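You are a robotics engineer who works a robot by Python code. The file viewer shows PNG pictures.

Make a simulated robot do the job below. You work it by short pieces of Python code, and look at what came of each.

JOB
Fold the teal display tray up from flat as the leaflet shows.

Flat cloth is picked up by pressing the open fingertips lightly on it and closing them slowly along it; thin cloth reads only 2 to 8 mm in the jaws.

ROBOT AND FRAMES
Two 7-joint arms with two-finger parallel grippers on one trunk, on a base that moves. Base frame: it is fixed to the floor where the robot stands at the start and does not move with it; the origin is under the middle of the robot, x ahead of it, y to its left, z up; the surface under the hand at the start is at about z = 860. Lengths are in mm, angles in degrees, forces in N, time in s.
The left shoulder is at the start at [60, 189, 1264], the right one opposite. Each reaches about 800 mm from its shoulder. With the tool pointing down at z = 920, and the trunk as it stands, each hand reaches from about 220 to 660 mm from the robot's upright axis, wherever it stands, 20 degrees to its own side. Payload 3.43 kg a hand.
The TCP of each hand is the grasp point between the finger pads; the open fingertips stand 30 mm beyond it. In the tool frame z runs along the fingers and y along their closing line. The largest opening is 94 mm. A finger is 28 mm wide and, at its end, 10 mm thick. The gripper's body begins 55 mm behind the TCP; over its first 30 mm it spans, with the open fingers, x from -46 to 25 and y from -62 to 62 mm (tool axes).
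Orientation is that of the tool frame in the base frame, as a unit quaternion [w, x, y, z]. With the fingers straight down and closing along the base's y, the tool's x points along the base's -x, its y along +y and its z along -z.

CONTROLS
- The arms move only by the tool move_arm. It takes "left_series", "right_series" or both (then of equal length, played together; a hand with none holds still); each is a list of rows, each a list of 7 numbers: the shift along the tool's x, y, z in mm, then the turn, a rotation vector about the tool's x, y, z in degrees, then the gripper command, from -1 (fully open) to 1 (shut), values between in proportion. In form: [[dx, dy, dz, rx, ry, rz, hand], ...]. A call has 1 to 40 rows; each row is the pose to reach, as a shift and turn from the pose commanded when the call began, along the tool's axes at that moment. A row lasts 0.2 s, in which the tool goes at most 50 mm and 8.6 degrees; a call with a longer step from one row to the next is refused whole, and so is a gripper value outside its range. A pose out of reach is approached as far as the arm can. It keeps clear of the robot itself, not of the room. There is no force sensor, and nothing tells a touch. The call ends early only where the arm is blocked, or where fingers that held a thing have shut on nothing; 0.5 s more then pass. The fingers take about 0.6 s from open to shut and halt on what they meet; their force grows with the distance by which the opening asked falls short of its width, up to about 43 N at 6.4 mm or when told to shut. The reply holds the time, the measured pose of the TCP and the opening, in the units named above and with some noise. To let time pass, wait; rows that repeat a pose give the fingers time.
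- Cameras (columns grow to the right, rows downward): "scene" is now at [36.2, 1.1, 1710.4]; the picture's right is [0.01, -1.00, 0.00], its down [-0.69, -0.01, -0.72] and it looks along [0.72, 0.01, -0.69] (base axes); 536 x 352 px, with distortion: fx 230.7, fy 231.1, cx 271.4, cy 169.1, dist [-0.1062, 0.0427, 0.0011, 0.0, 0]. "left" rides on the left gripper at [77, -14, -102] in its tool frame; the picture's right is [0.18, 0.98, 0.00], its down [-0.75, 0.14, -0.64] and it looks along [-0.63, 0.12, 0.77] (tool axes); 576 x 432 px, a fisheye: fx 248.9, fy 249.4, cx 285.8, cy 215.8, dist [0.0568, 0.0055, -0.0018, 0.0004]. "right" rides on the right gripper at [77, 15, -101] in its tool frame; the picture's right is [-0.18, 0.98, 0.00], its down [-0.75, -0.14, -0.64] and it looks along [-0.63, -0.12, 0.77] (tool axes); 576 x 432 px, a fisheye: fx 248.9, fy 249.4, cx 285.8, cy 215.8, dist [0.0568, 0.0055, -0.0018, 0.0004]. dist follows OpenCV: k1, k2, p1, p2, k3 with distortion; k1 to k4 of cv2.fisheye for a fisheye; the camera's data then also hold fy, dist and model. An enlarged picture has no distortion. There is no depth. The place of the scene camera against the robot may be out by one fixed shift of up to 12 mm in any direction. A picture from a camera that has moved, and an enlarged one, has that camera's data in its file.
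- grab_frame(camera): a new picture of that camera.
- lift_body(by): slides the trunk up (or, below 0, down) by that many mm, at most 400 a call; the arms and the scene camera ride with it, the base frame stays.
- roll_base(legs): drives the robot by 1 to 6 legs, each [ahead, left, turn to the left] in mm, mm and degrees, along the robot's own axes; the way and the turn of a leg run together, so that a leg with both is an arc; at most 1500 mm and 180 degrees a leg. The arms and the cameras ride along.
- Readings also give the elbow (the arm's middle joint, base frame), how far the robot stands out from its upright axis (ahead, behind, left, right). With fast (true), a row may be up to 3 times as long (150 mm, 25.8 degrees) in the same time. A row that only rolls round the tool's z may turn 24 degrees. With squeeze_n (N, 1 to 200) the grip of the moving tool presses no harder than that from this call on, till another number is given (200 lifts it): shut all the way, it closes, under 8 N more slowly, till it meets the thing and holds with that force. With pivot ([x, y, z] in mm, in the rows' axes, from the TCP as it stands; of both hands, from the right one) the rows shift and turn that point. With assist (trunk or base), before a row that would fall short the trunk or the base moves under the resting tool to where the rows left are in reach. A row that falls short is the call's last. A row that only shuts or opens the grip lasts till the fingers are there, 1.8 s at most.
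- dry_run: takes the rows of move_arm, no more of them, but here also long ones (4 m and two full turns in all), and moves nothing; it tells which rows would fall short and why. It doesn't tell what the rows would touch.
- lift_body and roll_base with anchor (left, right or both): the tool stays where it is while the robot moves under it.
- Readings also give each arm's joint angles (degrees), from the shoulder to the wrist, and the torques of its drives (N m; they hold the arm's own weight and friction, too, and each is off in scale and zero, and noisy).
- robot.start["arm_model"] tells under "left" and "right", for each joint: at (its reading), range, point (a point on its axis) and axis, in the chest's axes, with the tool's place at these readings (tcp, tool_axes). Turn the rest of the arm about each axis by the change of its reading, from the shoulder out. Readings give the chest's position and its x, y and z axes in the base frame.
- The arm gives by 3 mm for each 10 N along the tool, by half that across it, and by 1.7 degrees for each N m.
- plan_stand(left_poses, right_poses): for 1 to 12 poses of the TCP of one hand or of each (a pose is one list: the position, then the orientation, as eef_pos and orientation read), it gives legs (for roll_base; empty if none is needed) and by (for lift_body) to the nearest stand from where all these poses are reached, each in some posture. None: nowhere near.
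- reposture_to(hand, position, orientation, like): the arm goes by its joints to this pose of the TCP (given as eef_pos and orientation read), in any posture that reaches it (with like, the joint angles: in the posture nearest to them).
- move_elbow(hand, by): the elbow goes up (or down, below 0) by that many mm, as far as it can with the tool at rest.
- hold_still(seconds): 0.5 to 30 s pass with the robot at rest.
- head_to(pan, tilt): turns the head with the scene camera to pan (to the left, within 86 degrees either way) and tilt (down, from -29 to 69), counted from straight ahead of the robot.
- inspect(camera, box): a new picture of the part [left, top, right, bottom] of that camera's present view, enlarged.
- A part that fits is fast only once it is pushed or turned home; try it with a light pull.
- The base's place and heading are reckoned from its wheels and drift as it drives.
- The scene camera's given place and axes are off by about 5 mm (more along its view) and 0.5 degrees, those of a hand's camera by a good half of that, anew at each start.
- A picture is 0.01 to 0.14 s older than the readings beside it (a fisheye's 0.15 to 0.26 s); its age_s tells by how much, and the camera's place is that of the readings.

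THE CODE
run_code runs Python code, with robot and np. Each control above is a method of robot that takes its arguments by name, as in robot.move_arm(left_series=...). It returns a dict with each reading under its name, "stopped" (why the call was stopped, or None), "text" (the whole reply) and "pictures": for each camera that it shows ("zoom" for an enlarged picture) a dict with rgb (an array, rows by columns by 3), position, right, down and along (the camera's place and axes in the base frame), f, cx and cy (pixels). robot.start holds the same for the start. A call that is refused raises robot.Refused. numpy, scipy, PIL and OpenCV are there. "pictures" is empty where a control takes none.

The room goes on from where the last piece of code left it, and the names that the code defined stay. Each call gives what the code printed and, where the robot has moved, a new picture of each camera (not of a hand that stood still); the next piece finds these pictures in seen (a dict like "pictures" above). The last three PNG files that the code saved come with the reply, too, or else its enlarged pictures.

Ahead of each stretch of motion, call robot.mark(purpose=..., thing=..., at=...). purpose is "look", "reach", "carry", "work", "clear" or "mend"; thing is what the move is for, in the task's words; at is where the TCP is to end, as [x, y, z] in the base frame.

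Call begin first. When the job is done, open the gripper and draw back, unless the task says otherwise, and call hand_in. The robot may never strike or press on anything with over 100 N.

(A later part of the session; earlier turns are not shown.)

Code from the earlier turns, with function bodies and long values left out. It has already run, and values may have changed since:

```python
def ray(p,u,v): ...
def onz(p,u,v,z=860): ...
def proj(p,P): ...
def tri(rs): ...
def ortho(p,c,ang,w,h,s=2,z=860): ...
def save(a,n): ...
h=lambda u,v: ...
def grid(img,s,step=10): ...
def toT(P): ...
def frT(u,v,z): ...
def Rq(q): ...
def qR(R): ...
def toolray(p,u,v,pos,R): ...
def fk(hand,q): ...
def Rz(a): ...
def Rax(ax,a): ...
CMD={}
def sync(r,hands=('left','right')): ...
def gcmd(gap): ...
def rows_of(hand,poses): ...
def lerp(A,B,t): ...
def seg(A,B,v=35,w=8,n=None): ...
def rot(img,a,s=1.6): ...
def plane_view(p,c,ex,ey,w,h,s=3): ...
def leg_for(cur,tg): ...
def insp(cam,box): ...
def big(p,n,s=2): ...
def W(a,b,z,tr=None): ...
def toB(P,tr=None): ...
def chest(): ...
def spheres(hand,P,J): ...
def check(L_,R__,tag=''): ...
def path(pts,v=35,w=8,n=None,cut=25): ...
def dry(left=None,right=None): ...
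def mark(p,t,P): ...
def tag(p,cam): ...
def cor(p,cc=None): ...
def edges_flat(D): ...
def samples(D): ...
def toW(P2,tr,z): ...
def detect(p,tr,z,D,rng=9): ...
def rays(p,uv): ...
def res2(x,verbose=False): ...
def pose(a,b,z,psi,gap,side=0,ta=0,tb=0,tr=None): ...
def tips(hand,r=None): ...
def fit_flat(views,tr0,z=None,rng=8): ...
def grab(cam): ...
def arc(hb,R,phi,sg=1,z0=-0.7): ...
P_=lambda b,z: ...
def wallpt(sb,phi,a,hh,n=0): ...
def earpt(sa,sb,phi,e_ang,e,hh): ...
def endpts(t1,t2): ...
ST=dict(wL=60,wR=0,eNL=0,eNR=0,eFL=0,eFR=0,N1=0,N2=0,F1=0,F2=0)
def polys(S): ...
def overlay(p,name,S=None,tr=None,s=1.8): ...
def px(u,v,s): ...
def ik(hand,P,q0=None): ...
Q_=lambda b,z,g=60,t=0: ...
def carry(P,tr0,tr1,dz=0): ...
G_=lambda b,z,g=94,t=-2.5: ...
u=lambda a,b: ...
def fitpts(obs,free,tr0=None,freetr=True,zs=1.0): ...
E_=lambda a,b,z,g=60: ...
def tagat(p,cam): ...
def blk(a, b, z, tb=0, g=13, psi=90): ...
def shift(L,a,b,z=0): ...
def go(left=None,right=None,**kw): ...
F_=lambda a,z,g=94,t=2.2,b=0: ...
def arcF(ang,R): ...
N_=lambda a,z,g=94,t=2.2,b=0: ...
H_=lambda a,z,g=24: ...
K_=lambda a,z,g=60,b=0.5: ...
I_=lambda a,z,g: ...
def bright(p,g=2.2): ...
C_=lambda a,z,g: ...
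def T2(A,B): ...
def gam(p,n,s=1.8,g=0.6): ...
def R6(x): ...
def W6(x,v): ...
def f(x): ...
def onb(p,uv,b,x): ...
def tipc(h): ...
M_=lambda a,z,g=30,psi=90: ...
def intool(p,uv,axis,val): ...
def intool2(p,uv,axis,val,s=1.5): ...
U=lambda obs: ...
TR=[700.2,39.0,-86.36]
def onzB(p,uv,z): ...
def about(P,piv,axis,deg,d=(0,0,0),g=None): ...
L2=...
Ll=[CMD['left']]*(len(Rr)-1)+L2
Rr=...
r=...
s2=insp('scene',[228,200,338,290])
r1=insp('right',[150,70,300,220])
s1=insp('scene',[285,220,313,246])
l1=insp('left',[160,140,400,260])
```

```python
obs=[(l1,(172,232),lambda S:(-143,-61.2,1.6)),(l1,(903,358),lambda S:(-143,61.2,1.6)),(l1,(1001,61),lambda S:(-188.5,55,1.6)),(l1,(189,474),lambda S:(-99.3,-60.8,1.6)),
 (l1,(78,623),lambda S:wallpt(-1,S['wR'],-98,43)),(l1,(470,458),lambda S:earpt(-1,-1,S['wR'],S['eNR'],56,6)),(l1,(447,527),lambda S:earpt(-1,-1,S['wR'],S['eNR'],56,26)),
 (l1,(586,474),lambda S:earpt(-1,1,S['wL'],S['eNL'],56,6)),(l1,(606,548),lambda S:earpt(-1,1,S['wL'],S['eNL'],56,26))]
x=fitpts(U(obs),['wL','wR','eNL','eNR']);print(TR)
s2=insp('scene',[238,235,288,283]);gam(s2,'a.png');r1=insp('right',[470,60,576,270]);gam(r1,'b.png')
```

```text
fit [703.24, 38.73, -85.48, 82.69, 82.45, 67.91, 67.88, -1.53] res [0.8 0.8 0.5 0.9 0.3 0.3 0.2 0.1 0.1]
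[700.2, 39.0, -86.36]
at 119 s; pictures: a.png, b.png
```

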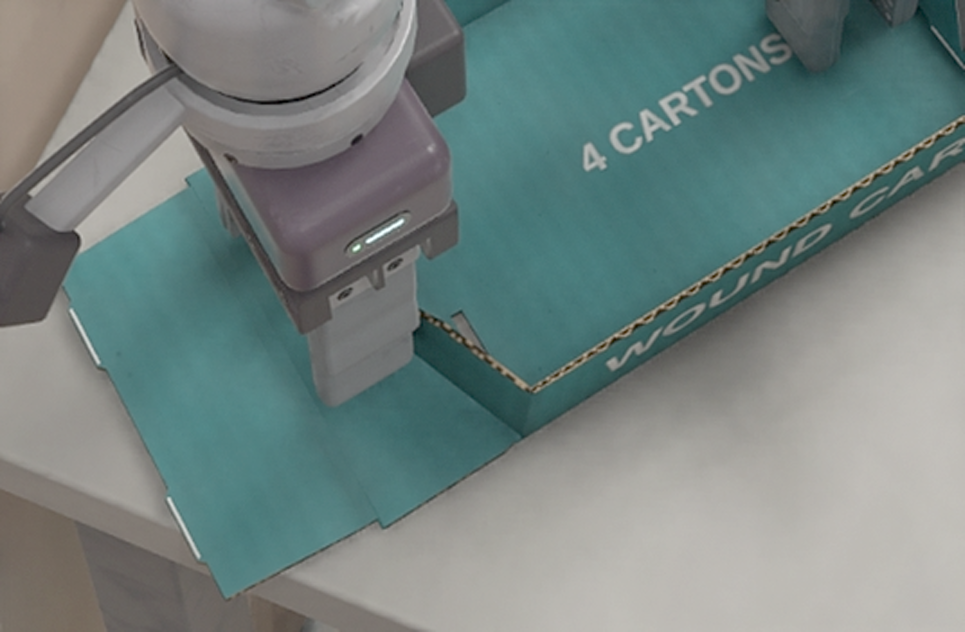

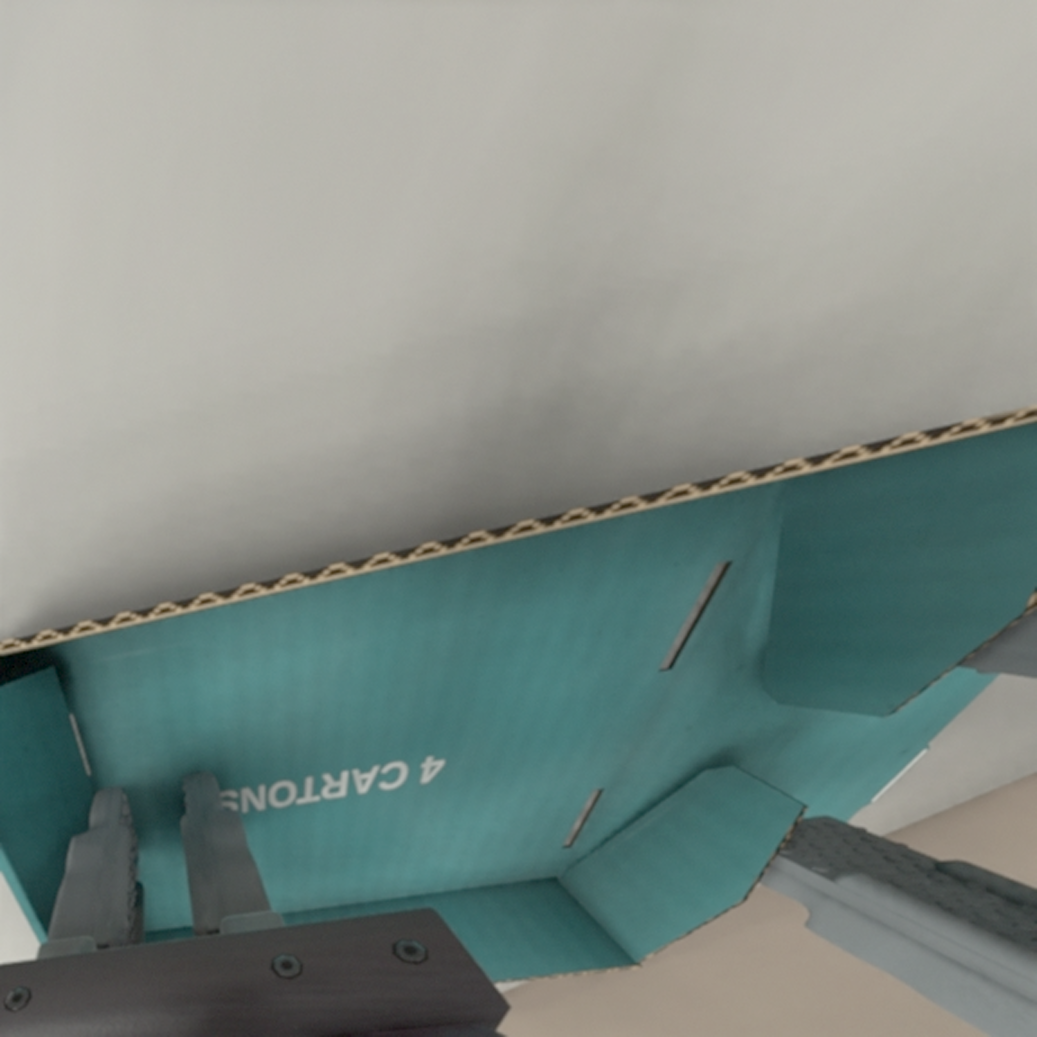

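```python
TR=[702.3,38.7,-85.9];ST.update(wL=82.6,wR=82.6,eNL=80,eNR=80)
L2=[K_(-114,20,48,1),K_(-101,19,48,1),K_(-92,19,48,1),K_(-88,19,48,1)]+[K_(-88,19,48,1)]*5+[K_(-100,20,48,1),K_(-116,23,48,1),K_(-134,28,48,1)]
check(L2[4],CMD['right'])
mark('work','near ears, bent in',L2[-1]);r=go(L2);print(tips('left'))
s2=insp('scene',[238,235,288,283]);overlay(bright(s2),'a.png')
```

```text
arms 36 (40, 41) leaflet 116 wall 74 L [-21.  49.  34.  78.   0.  19. -36.] 0 R [-13.  66.  21.  65.  -0.  29. -19.] 0
left [693.0, 174.1, 919.2] err [-0.7  1.7  1.2] [-0.1  0.1  0.2] gap 48.3 q [-17.2, 43.5, 34.7, 89.4, 0.0, 12.5, -39.9] tau [-0.24, -12.18, -11.52, -1.04, -0.23, -0.01, 0.05]
right [704.7, -21.1, 892.2] err [-0.1  1.2 10. ] [-0.1 -0.2  0.3] gap 19.5 q [-13.1, 63.9, 20.7, 66.8, -0.3, 28.5, -19.3] tau [-1.13, -7.23, -3.21, -1.82, 0.46, -1.05, 0.05]
t 122.5 chest [296.5, 297.3, 1266.6]
[array([-135.8,   24.5,   29.2]), array([-135.6,  -23.8,   29.2])]
at 123 s; pictures: scene, left, a.png
```

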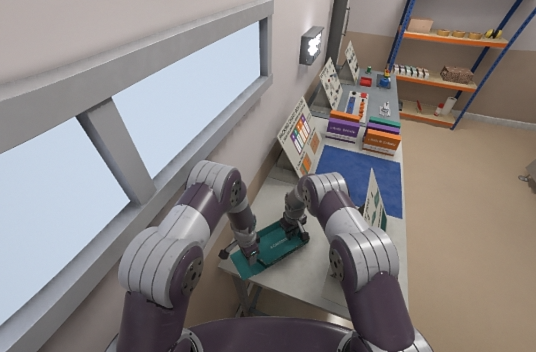

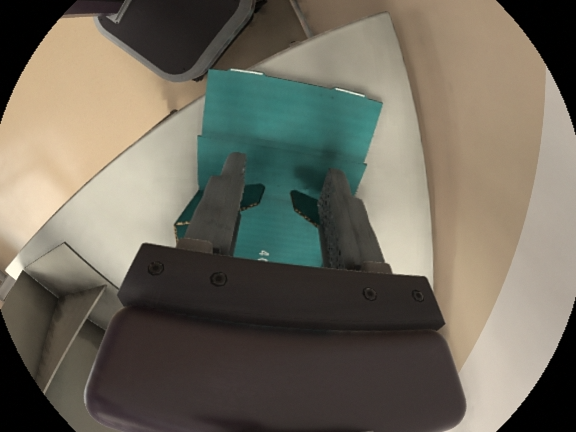

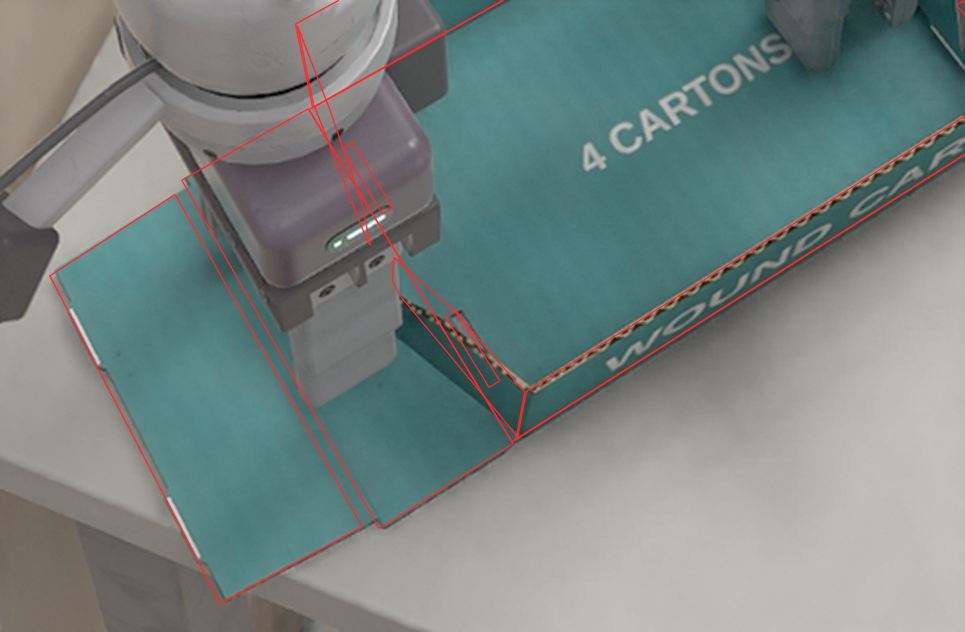

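```python
l1=insp('left',[160,60,400,260]);gam(l1,'c.png');ST.update(eNL=72,eNR=72);overlay(bright(l1),'b.png')
```

```text
at 123 s; pictures: c.png, b.png
```

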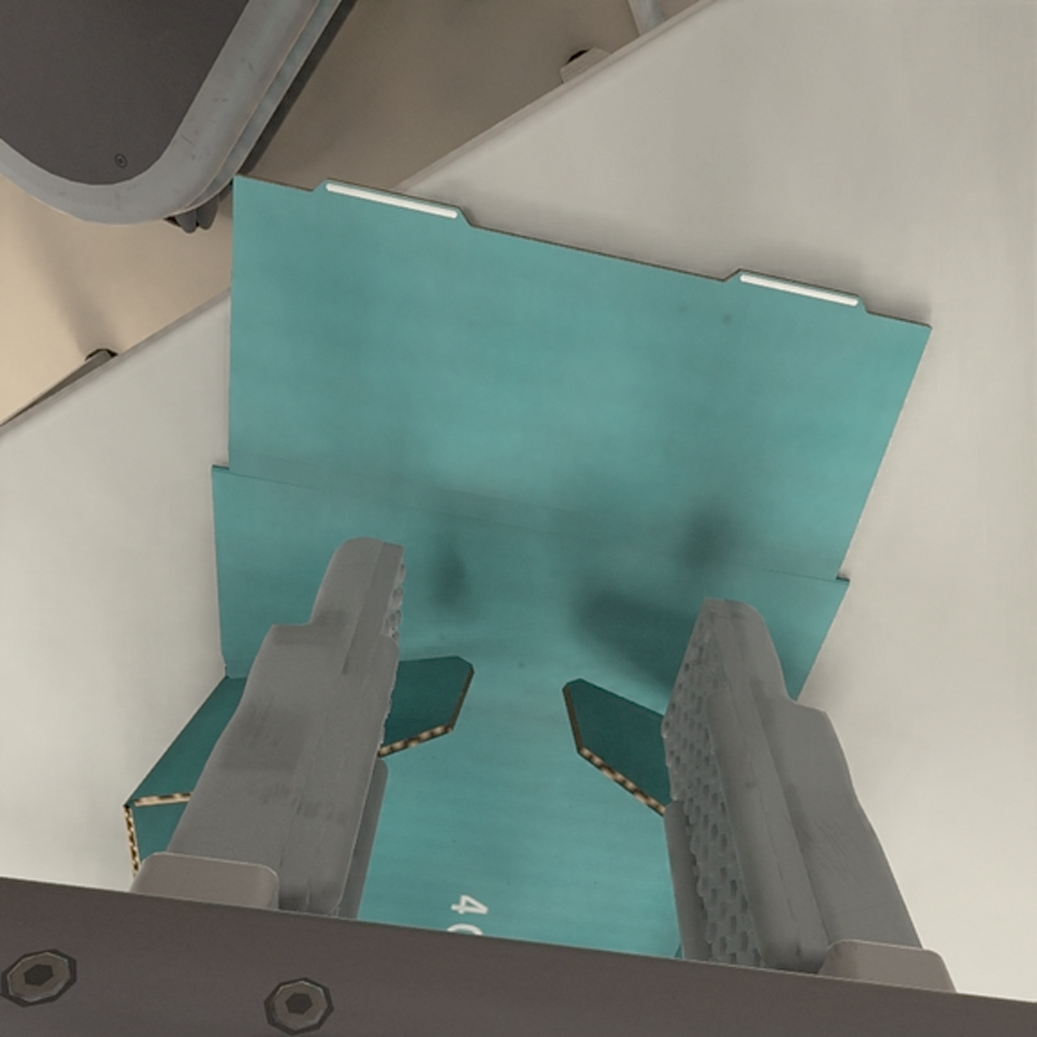

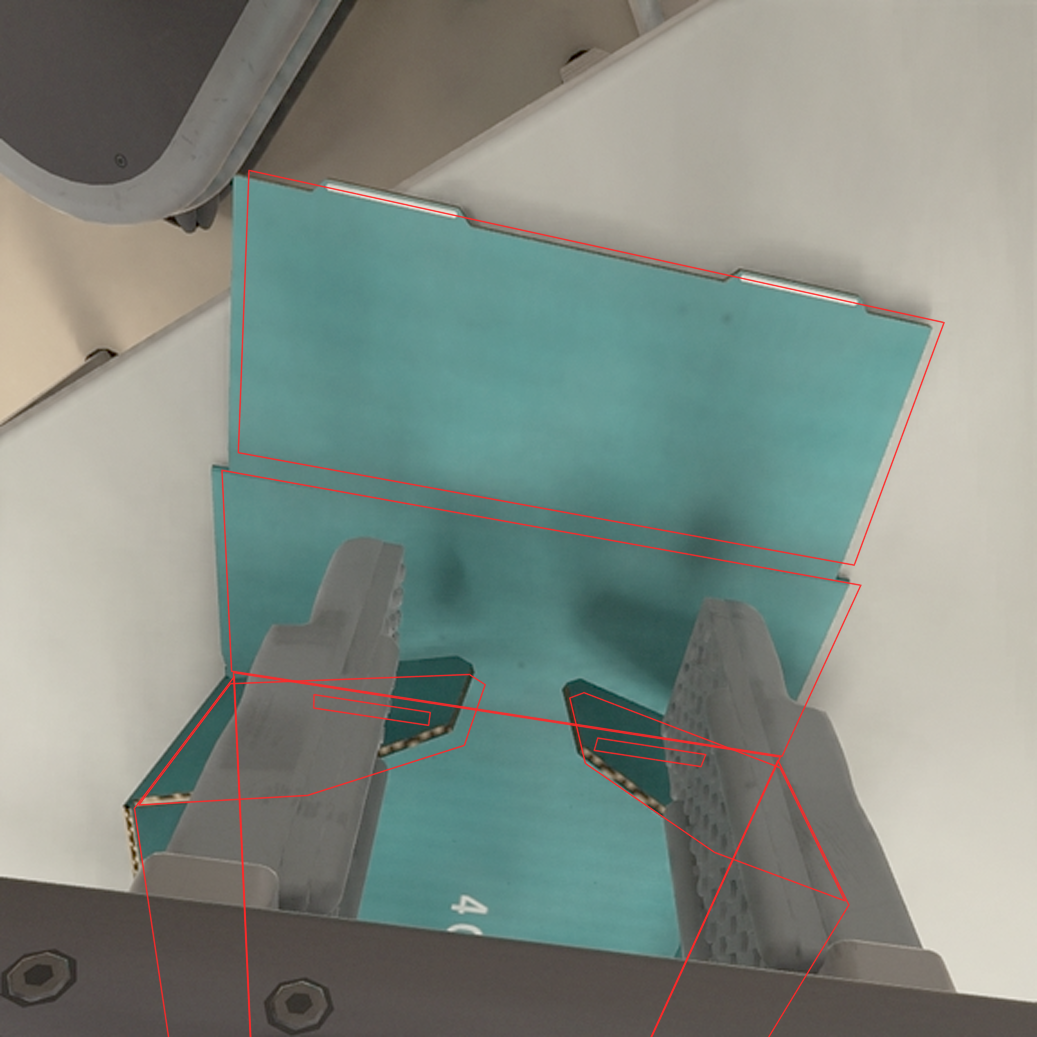

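```python
ST.update(eNL=68,eNR=68)
Nn=lambda a,z,g=40,t=4.5:N_(a,z,g,t,-0.7)
Ll=path([CMD['left'],pose(-168,0,30,28,40),Nn(194,6)],v=22,w=8.3,cut=14)
for k in (2,5,8,len(Ll)-1): check(Ll[k],CMD['right'])
for ang in (44,84,100,117): check(Nn(*arcF(ang,79),30),CMD['right'],str(ang))
print(len(Ll),[toB(p[0]+p[1]@[0,0,30]).round().tolist() for p in Ll]);dry(Ll+[Nn(187,-4),Nn(172,27),Nn(*arcF(84,79)),Nn(*arcF(117,79))])
```

```text
arms 94 (37, 46) leaflet 116 wall 29 L [-14.  43.  35.  94.   2.   9. -20.] 0 R [-13.  66.  21.  65.  -0.  29. -19.] 0
 arms 95 (37, 46) leaflet 116 wall 17 L [-12.  43.  35.  96.  15.   6. -11.] 0 R [-13.  66.  21.  65.  -0.  29. -19.] 0
 arms 102 (37, 41) leaflet 116 wall 11 L [-11.  45.  35.  96.  52.   4. -24.] 0 R [-13.  66.  21.  65.  -0.  29. -19.] 0
 arms 110 (42, 46) leaflet 116 wall 13 L [-11.  46.  35.  97.  99.   3. -55.] 0 R [-13.  66.  21.  65.  -0.  29. -19.] 0
44 arms 94 (42, 46) leaflet 116 wall 32 L [-15.  38.  35.  96.  21.   9.  27.] 0 R [-13.  66.  21.  65.  -0.  29. -19.] 0
84 arms 49 (42, 34) leaflet 116 wall 61 L [-19.  36.  35.  88.   9.  17.  43.] 0 R [-13.  66.  21.  65.  -0.  29. -19.] 0
100 arms 27 (42, 34) leaflet 116 wall 74 L [-21.  38.  35.  83.   8.  20.  47.] 0 R [-13.  66.  21.  65.  -0.  29. -19.] 0
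117 arms 6 (42, 34) leaflet 116 wall 74 L [-23.  41.  35.  78.   7.  23.  50.] 0 R [-13.  66.  21.  65.  -0.  29. -19.] 0
11 [[-144.0, 1.0, 29.0], [-154.0, 0.0, 29.0], [-161.0, 0.0, 29.0], [-165.0, -0.0, 27.0], [-168.0, -0.0, 25.0], [-170.0, -1.0, 22.0], [-171.0, -1.0, 19.0], [-172.0, -1.0, 16.0], [-172.0, -1.0, 13.0], [-173.0, -1.0, 11.0], [-174.0, -1.0, 8.0]]
dry: every row is in reach
at 123 s; pictures: scene
```

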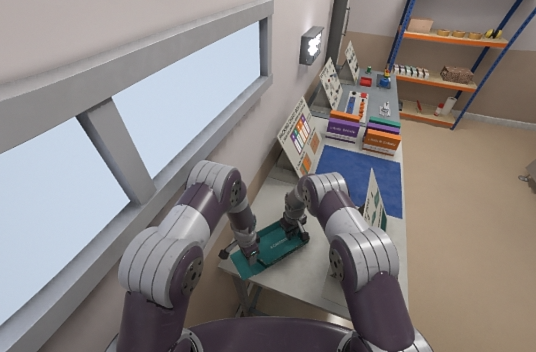

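```python
Nn=lambda a,z,g=94,t=2.2:N_(a,z,g,t,-0.7)
Ll=path([CMD['left'],pose(-143,0,56,18,56),Nn(194,54),Nn(194,6)],v=22,w=8.3,cut=10)
for k in (2,5,8,len(Ll)-1): check(Ll[k],CMD['right'])
for ang,g in ((44,94),(58,70),(72,45),(84,30),(100,24),(110,24)): check(Nn(*arcF(ang,79),g),CMD['right'],str(ang))
print(len(Ll),[(toB(p[0]+p[1]@[0,-(1-p[2])*23.5,30]).round().tolist()) for p in Ll]);dry(Ll+[Nn(187,-4),Nn(172,27),Nn(*arcF(84,79),30)])
```

```text
arms 87 (37, 46) leaflet 116 wall 40 L [-16.  39.  35.  93.   1.  14. -18.] 0 R [-13.  66.  21.  65.  -0.  29. -19.] 0
 arms 83 (37, 46) leaflet 116 wall 34 L [-16.  38.  35.  94.   4.  13.   3.] 0 R [-13.  66.  21.  65.  -0.  29. -19.] 0
 arms 78 (50, 46) leaflet 116 wall 28 L [-15.  38.  35.  95.   7.  11.  23.] 0 R [-13.  66.  21.  65.  -0.  29. -19.] 0
 arms 76 (48, 46) leaflet 116 wall 31 L [-15.  47.  35.  91.  14.   6.  34.] 0 R [-13.  66.  21.  65.  -0.  29. -19.] 0
44 arms 37 (50, 46) leaflet 116 wall 54 L [-19.  40.  35.  88.   5.  16.  47.] 0 R [-13.  66.  21.  65.  -0.  29. -19.] 0
58 arms 45 (51, 46) leaflet 116 wall 55 L [-19.  38.  35.  89.   5.  17.  47.] 0 R [-13.  66.  21.  65.  -0.  29. -19.] 0
72 arms 52 (51, 46) leaflet 116 wall 58 L [-20.  37.  35.  88.   4.  19.  48.] 0 R [-13.  66.  21.  65.  -0.  29. -19.] 0
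84 arms 45 (42, 34) leaflet 116 wall 64 L [-20.  37.  35.  86.   4.  20.  49.] 0 R [-13.  66.  21.  65.  -0.  29. -19.] 0
100 arms 26 (42, 34) leaflet 116 wall 74 L [-22.  39.  35.  82.   3.  23.  52.] 0 R [-13.  66.  21.  65.  -0.  29. -19.] 0
110 arms 13 (42, 34) leaflet 116 wall 74 L [-23.  40.  35.  78.   3.  25.  53.] 0 R [-13.  66.  21.  65.  -0.  29. -19.] 0
13 [[-134.0, -25.0, 41.0], [-134.0, -26.0, 50.0], [-130.0, -27.0, 53.0], [-127.0, -27.0, 55.0], [-122.0, -26.0, 56.0], [-118.0, -24.0, 56.0], [-113.0, -22.0, 57.0], [-109.0, -18.0, 57.0], [-106.0, -14.0, 56.0], [-103.0, -8.0, 55.0], [-100.0, -2.0, 51.0], [-100.0, -1.0, 31.0], [-100.0, -1.0, 10.0]]
dry: every row is in reach
at 123 s; pictures: scene
```

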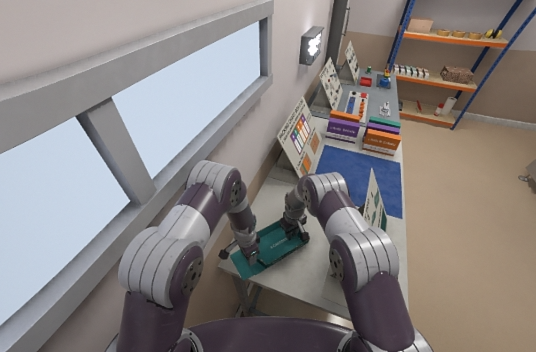

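```python
mark('reach','near end wall, its free edge',Ll[-1]);r=go(Ll);print(tips('left'),r['left_elbow'])
s2=insp('scene',[232,235,288,285]);overlay(bright(s2),'a.png')
```

```text
left [690.0, 187.0, 900.4] err [-1.   0.5  2.6] [ 0.1 -0.3  0. ] gap 93.5 q [-15.3, 45.4, 36.1, 90.7, 12.1, 6.1, 36.1] tau [-0.19, -12.49, -10.42, -0.37, -0.15, -0.29, 0.0]
right [704.9, -21.1, 892.2] err [ 0.1  1.2 10. ] [-0.2 -0.1  0.4] gap 19.5 q [-13.1, 63.9, 20.7, 66.8, -0.3, 28.4, -19.3] tau [-1.07, -6.93, -3.35, -2.11, 0.45, -0.92, 0.05]
t 125.6 chest [296.6, 297.3, 1266.7]
[array([-194.4,   -1.5,    8.7]), array([-101. ,   -1.5,   12.1])] [638.2, 243.0, 1368.3]
at 126 s; pictures: scene, left, a.png
```

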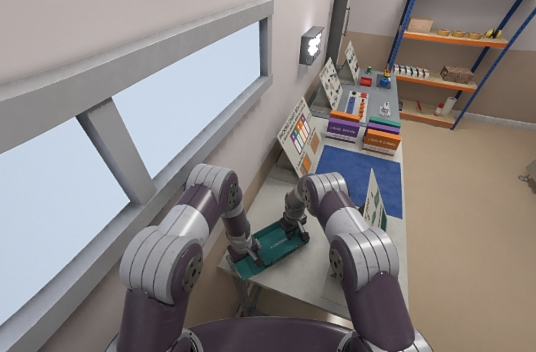

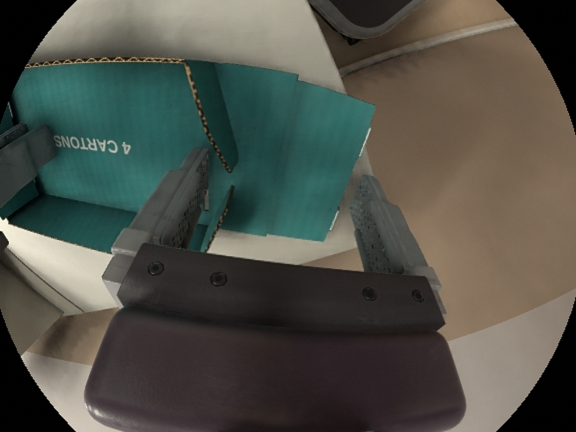

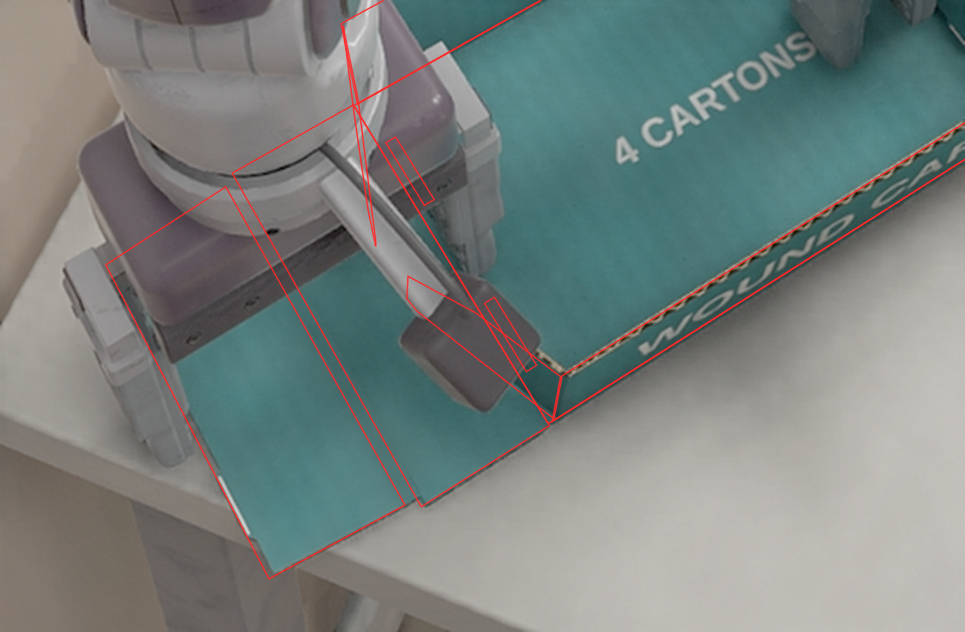

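```python
l1=insp('left',[290,90,420,250]);overlay(bright(l1),'a.png')
```

```text
at 126 s; pictures: a.png
```

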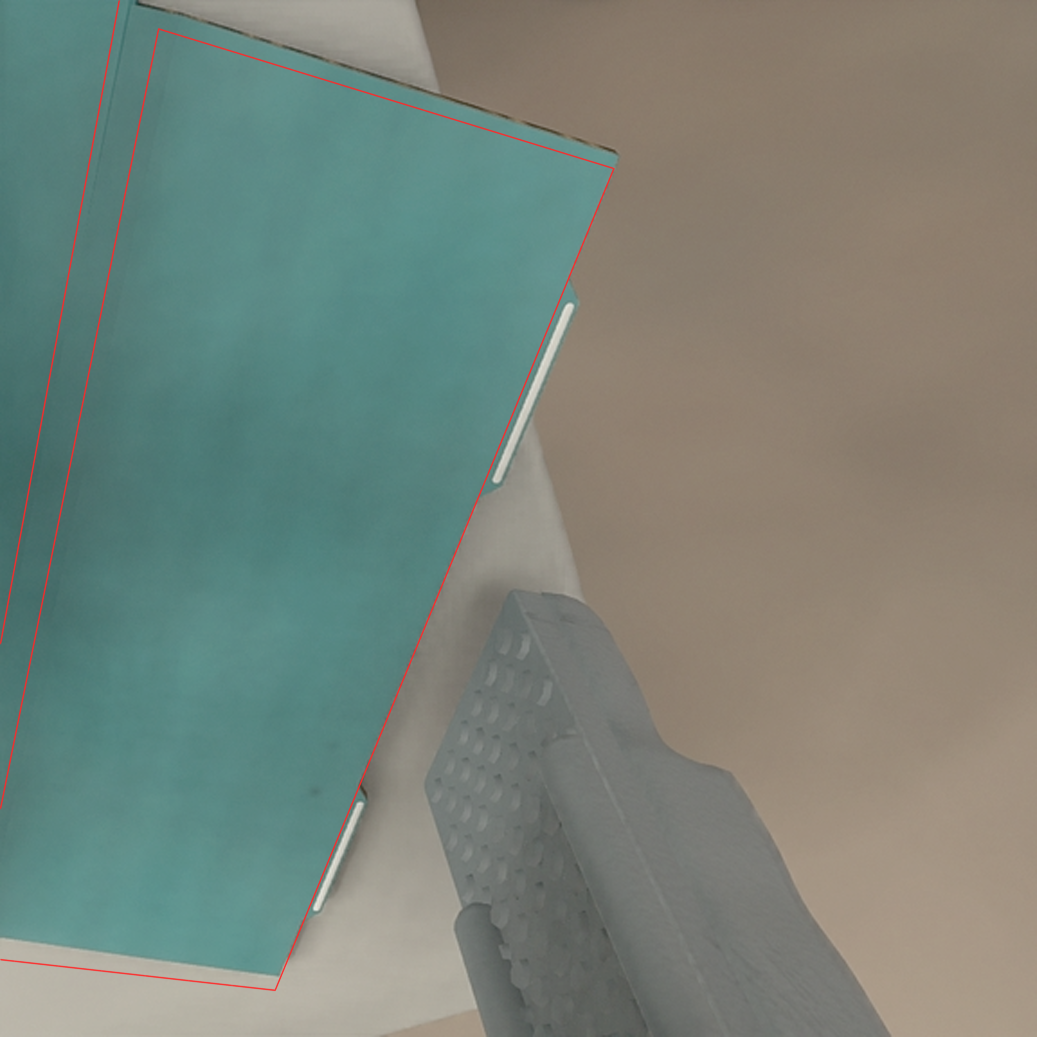

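```python
Nn=lambda a,z,g=94,t=2.2:N_(a,z,g,t,-1)
Ll=[Nn(*v) for v in ((194,-2),(193,-6),(188,-6),(186,-4),(186,4.5),(182,16),(174,26))]
mark('work','near end wall, raised',Ll[-1]);r=go(Ll);print(tips('left'),r['left_elbow'])
ST.update(N1=22,N2=20)
s2=insp('scene',[232,235,288,285]);overlay(bright(s2),'a.png')
```

```text
left [691.1, 168.8, 920.3] err [-1.   2.3  2.5] [ 0.6 -0.2  0. ] gap 93.8 q [-17.5, 44.9, 31.5, 92.3, 5.1, 10.0, 45.2] tau [-1.11, -13.11, -12.39, -2.12, -0.09, -1.29, 0.04]
right [705.4, -21.6, 892.0] err [0.6 0.7 9.8] [-0.2 -0.1  0.4] gap 19.5 q [-13.1, 63.9, 20.7, 66.8, -0.4, 28.4, -19.2] tau [-1.4, -7.61, -2.84, -1.29, 0.61, -0.9, 0.03]
t 127.4 chest [296.3, 297.8, 1266.6]
[array([-176.6,   -1.7,   29. ]), array([-82.8,  -1.7,  31.6])] [628.1, 237.6, 1385.9]
at 127 s; pictures: scene, left, a.png
```

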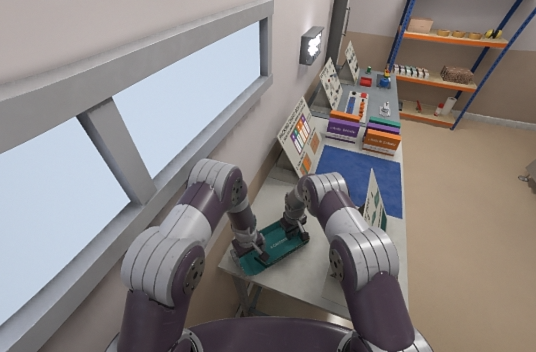

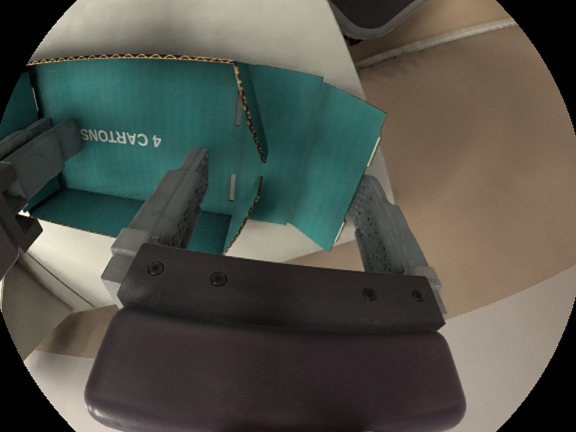

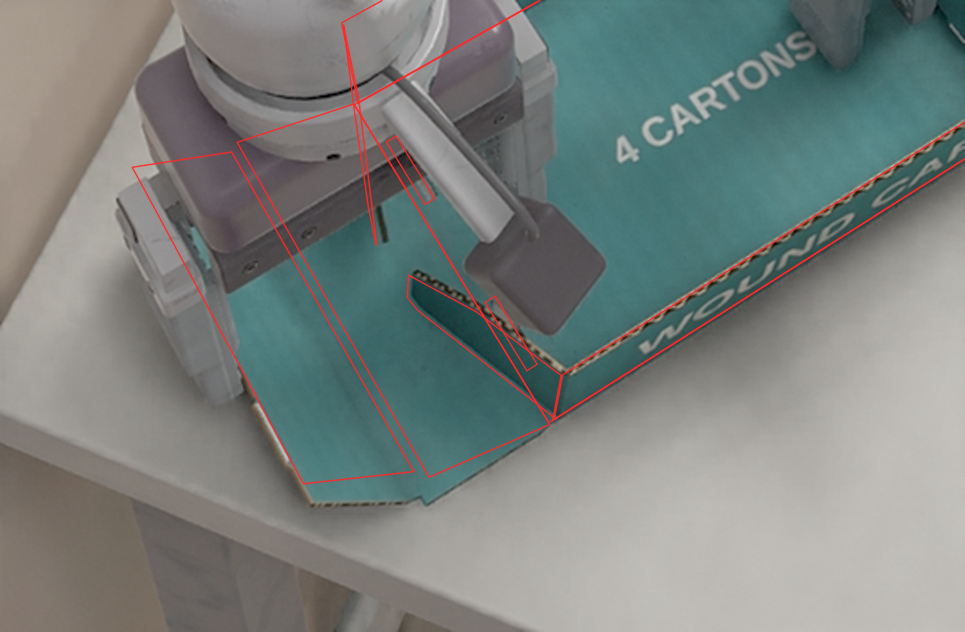

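```python
Ll=[Nn(*arcF(ang,R),g) for ang,R,g in ((30,77,94),(42,76,94),(54,75,94))]
check(Ll[-1],CMD['right'])
mark('work','near end wall, raised',Ll[-1]);r=go(Ll);print(tips('left'),r['left_elbow'])
ST.update(N1=25,N2=60)
s2=insp('scene',[240,228,296,278]);overlay(bright(s2),'a.png');r1=insp('right',[470,60,576,270]);gam(r1,'b.png')
```

```text
arms 24 (50, 46) leaflet 116 wall 61 L [-20.  41.  31.  88.   5.  18.  48.] 0 R [-13.  66.  21.  65.   0.  29. -19.] 0
left [693.1, 137.3, 953.6] err [-1.2  1.4  1.1] [ 0.1 -0.4  0. ] gap 93.4 q [-20.3, 42.3, 28.1, 91.6, 3.8, 16.3, 49.5] tau [0.44, -13.28, -12.84, -1.86, -0.14, -0.74, -0.07]
right [705.4, -21.6, 892.0] err [0.6 0.7 9.8] [-0.2 -0.1  0.4] gap 19.5 q [-13.1, 63.9, 20.7, 66.8, -0.3, 28.4, -19.3] tau [-0.86, -7.01, -3.12, -1.67, 0.35, -0.9, 0.07]
t 128.4 chest [296.4, 297.2, 1266.6]
[array([-144.6,   -1.9,   61.9]), array([-51.2,  -1.9,  65.3])] [612.7, 231.5, 1405.1]
at 128 s; pictures: scene, left, a.png, b.png
```

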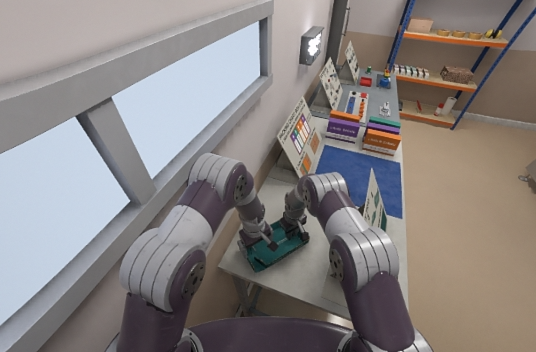

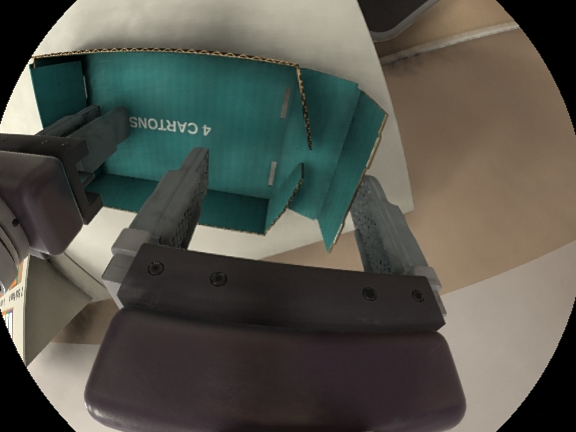

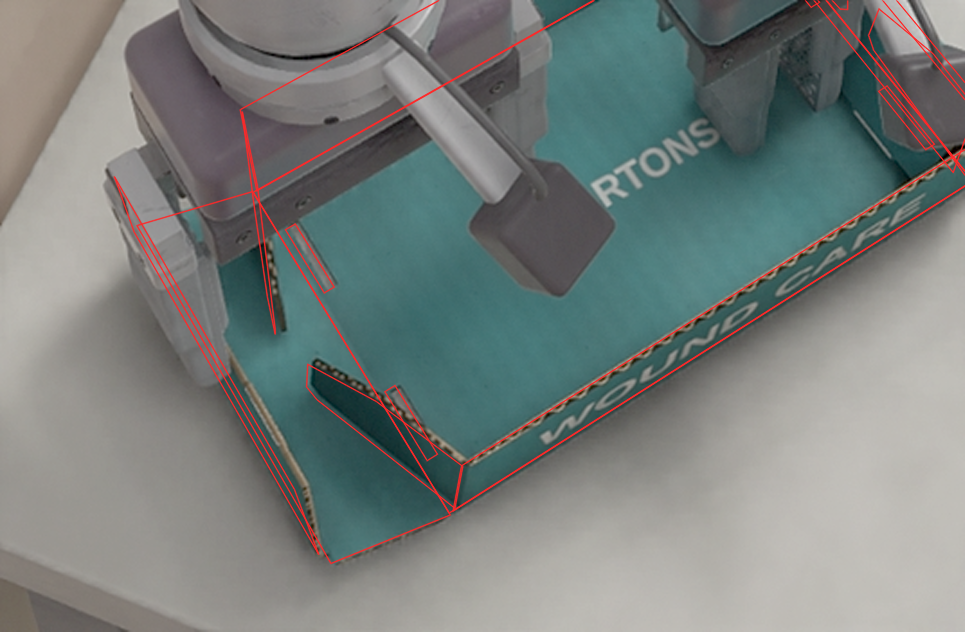

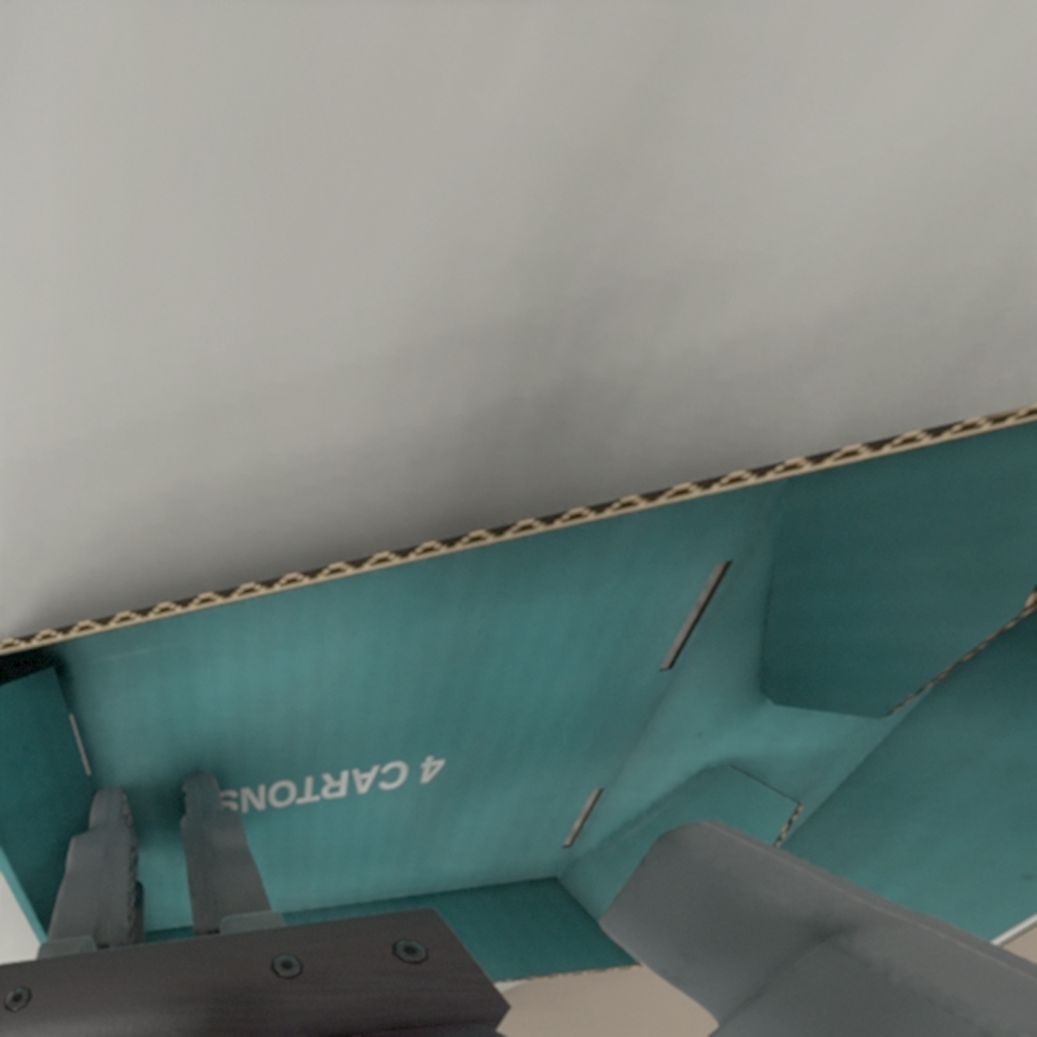

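```python
l1=insp('left',[325,150,395,230]);gam(l1,'a.png');l2=insp('left',[260,90,350,220]);gam(l2,'b.png')
```

```text
at 128 s; pictures: a.png, b.png
```

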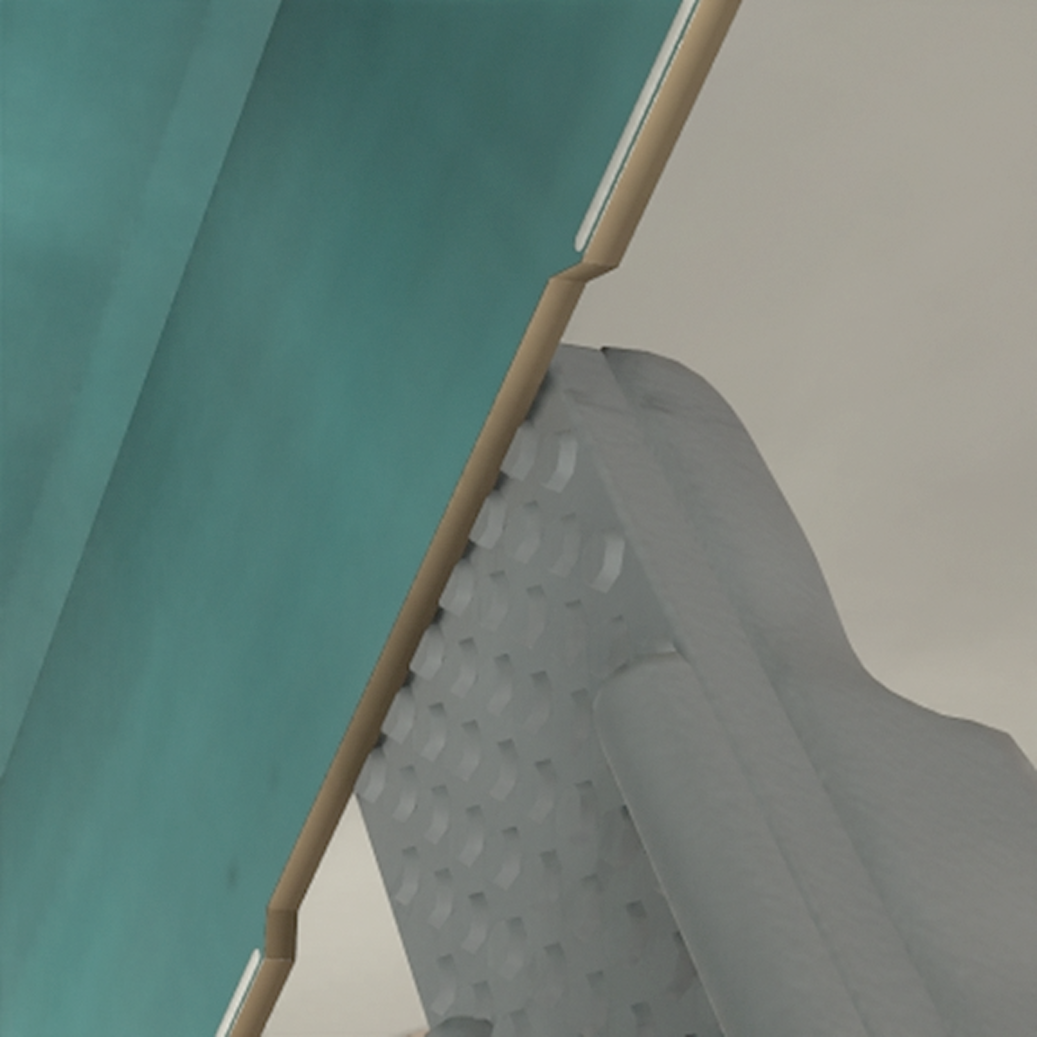

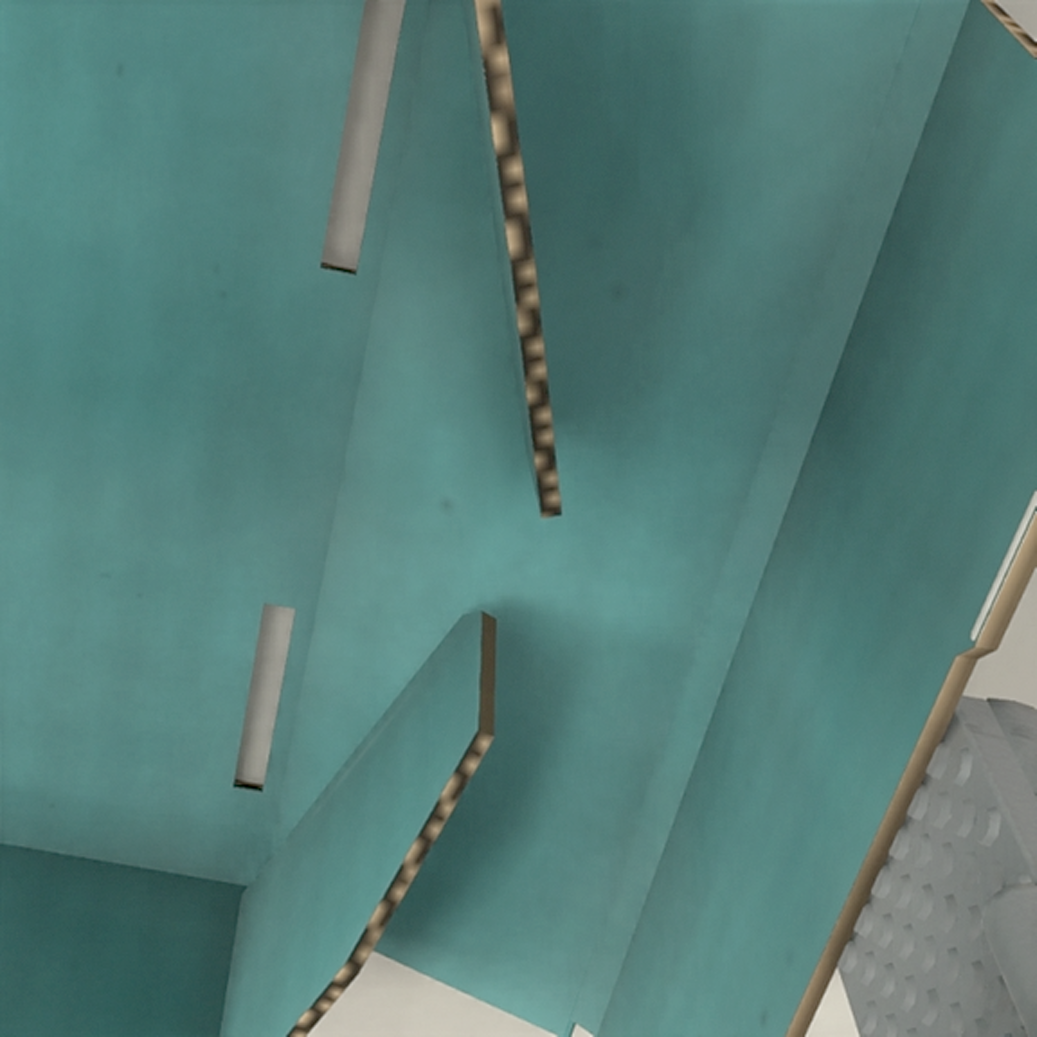

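```python
Ll=[Nn(*arcF(ang,R),g) for ang,R,g in ((59,74,94),(64,73,88),(69,72.5,82))]
check(Ll[-1],CMD['right'])
mark('work','near end wall, raised',Ll[-1]);r=go(Ll);print(tips('left'),r['left_elbow'])
ST.update(N1=37,N2=68,eNL=77,eNR=77)
s2=insp('scene',[240,228,296,278]);overlay(bright(s2),'a.png');l1=insp('left',[270,70,410,240]);gam(l1,'b.png')
```

```text
arms 18 (51, 46) leaflet 116 wall 69 L [-21.  43.  28.  89.   4.  19.  50.] 0 R [-13.  66.  21.  65.  -0.  29. -19.] 0
left [694.2, 124.4, 961.9] err [-1.   0.5  2.7] [ 0.  -0.4  0. ] gap 82.3 q [-21.4, 42.6, 26.8, 90.3, 3.1, 18.5, 51.3] tau [-0.02, -12.65, -12.48, -1.52, -0.15, -0.16, -0.03]
right [705.5, -21.6, 892.0] err [0.7 0.7 9.8] [-0.2 -0.1  0.4] gap 19.5 q [-13.1, 63.9, 20.7, 66.8, -0.3, 28.4, -19.3] tau [-0.94, -7.51, -2.92, -1.35, 0.38, -0.92, 0.06]
t 129.5 chest [296.6, 297.2, 1266.6]
[array([-126. ,   -1.8,   70.3]), array([-43.8,  -1.7,  73.5])] [612.2, 227.6, 1406.6]
at 129 s; pictures: scene, left, a.png, b.png
```

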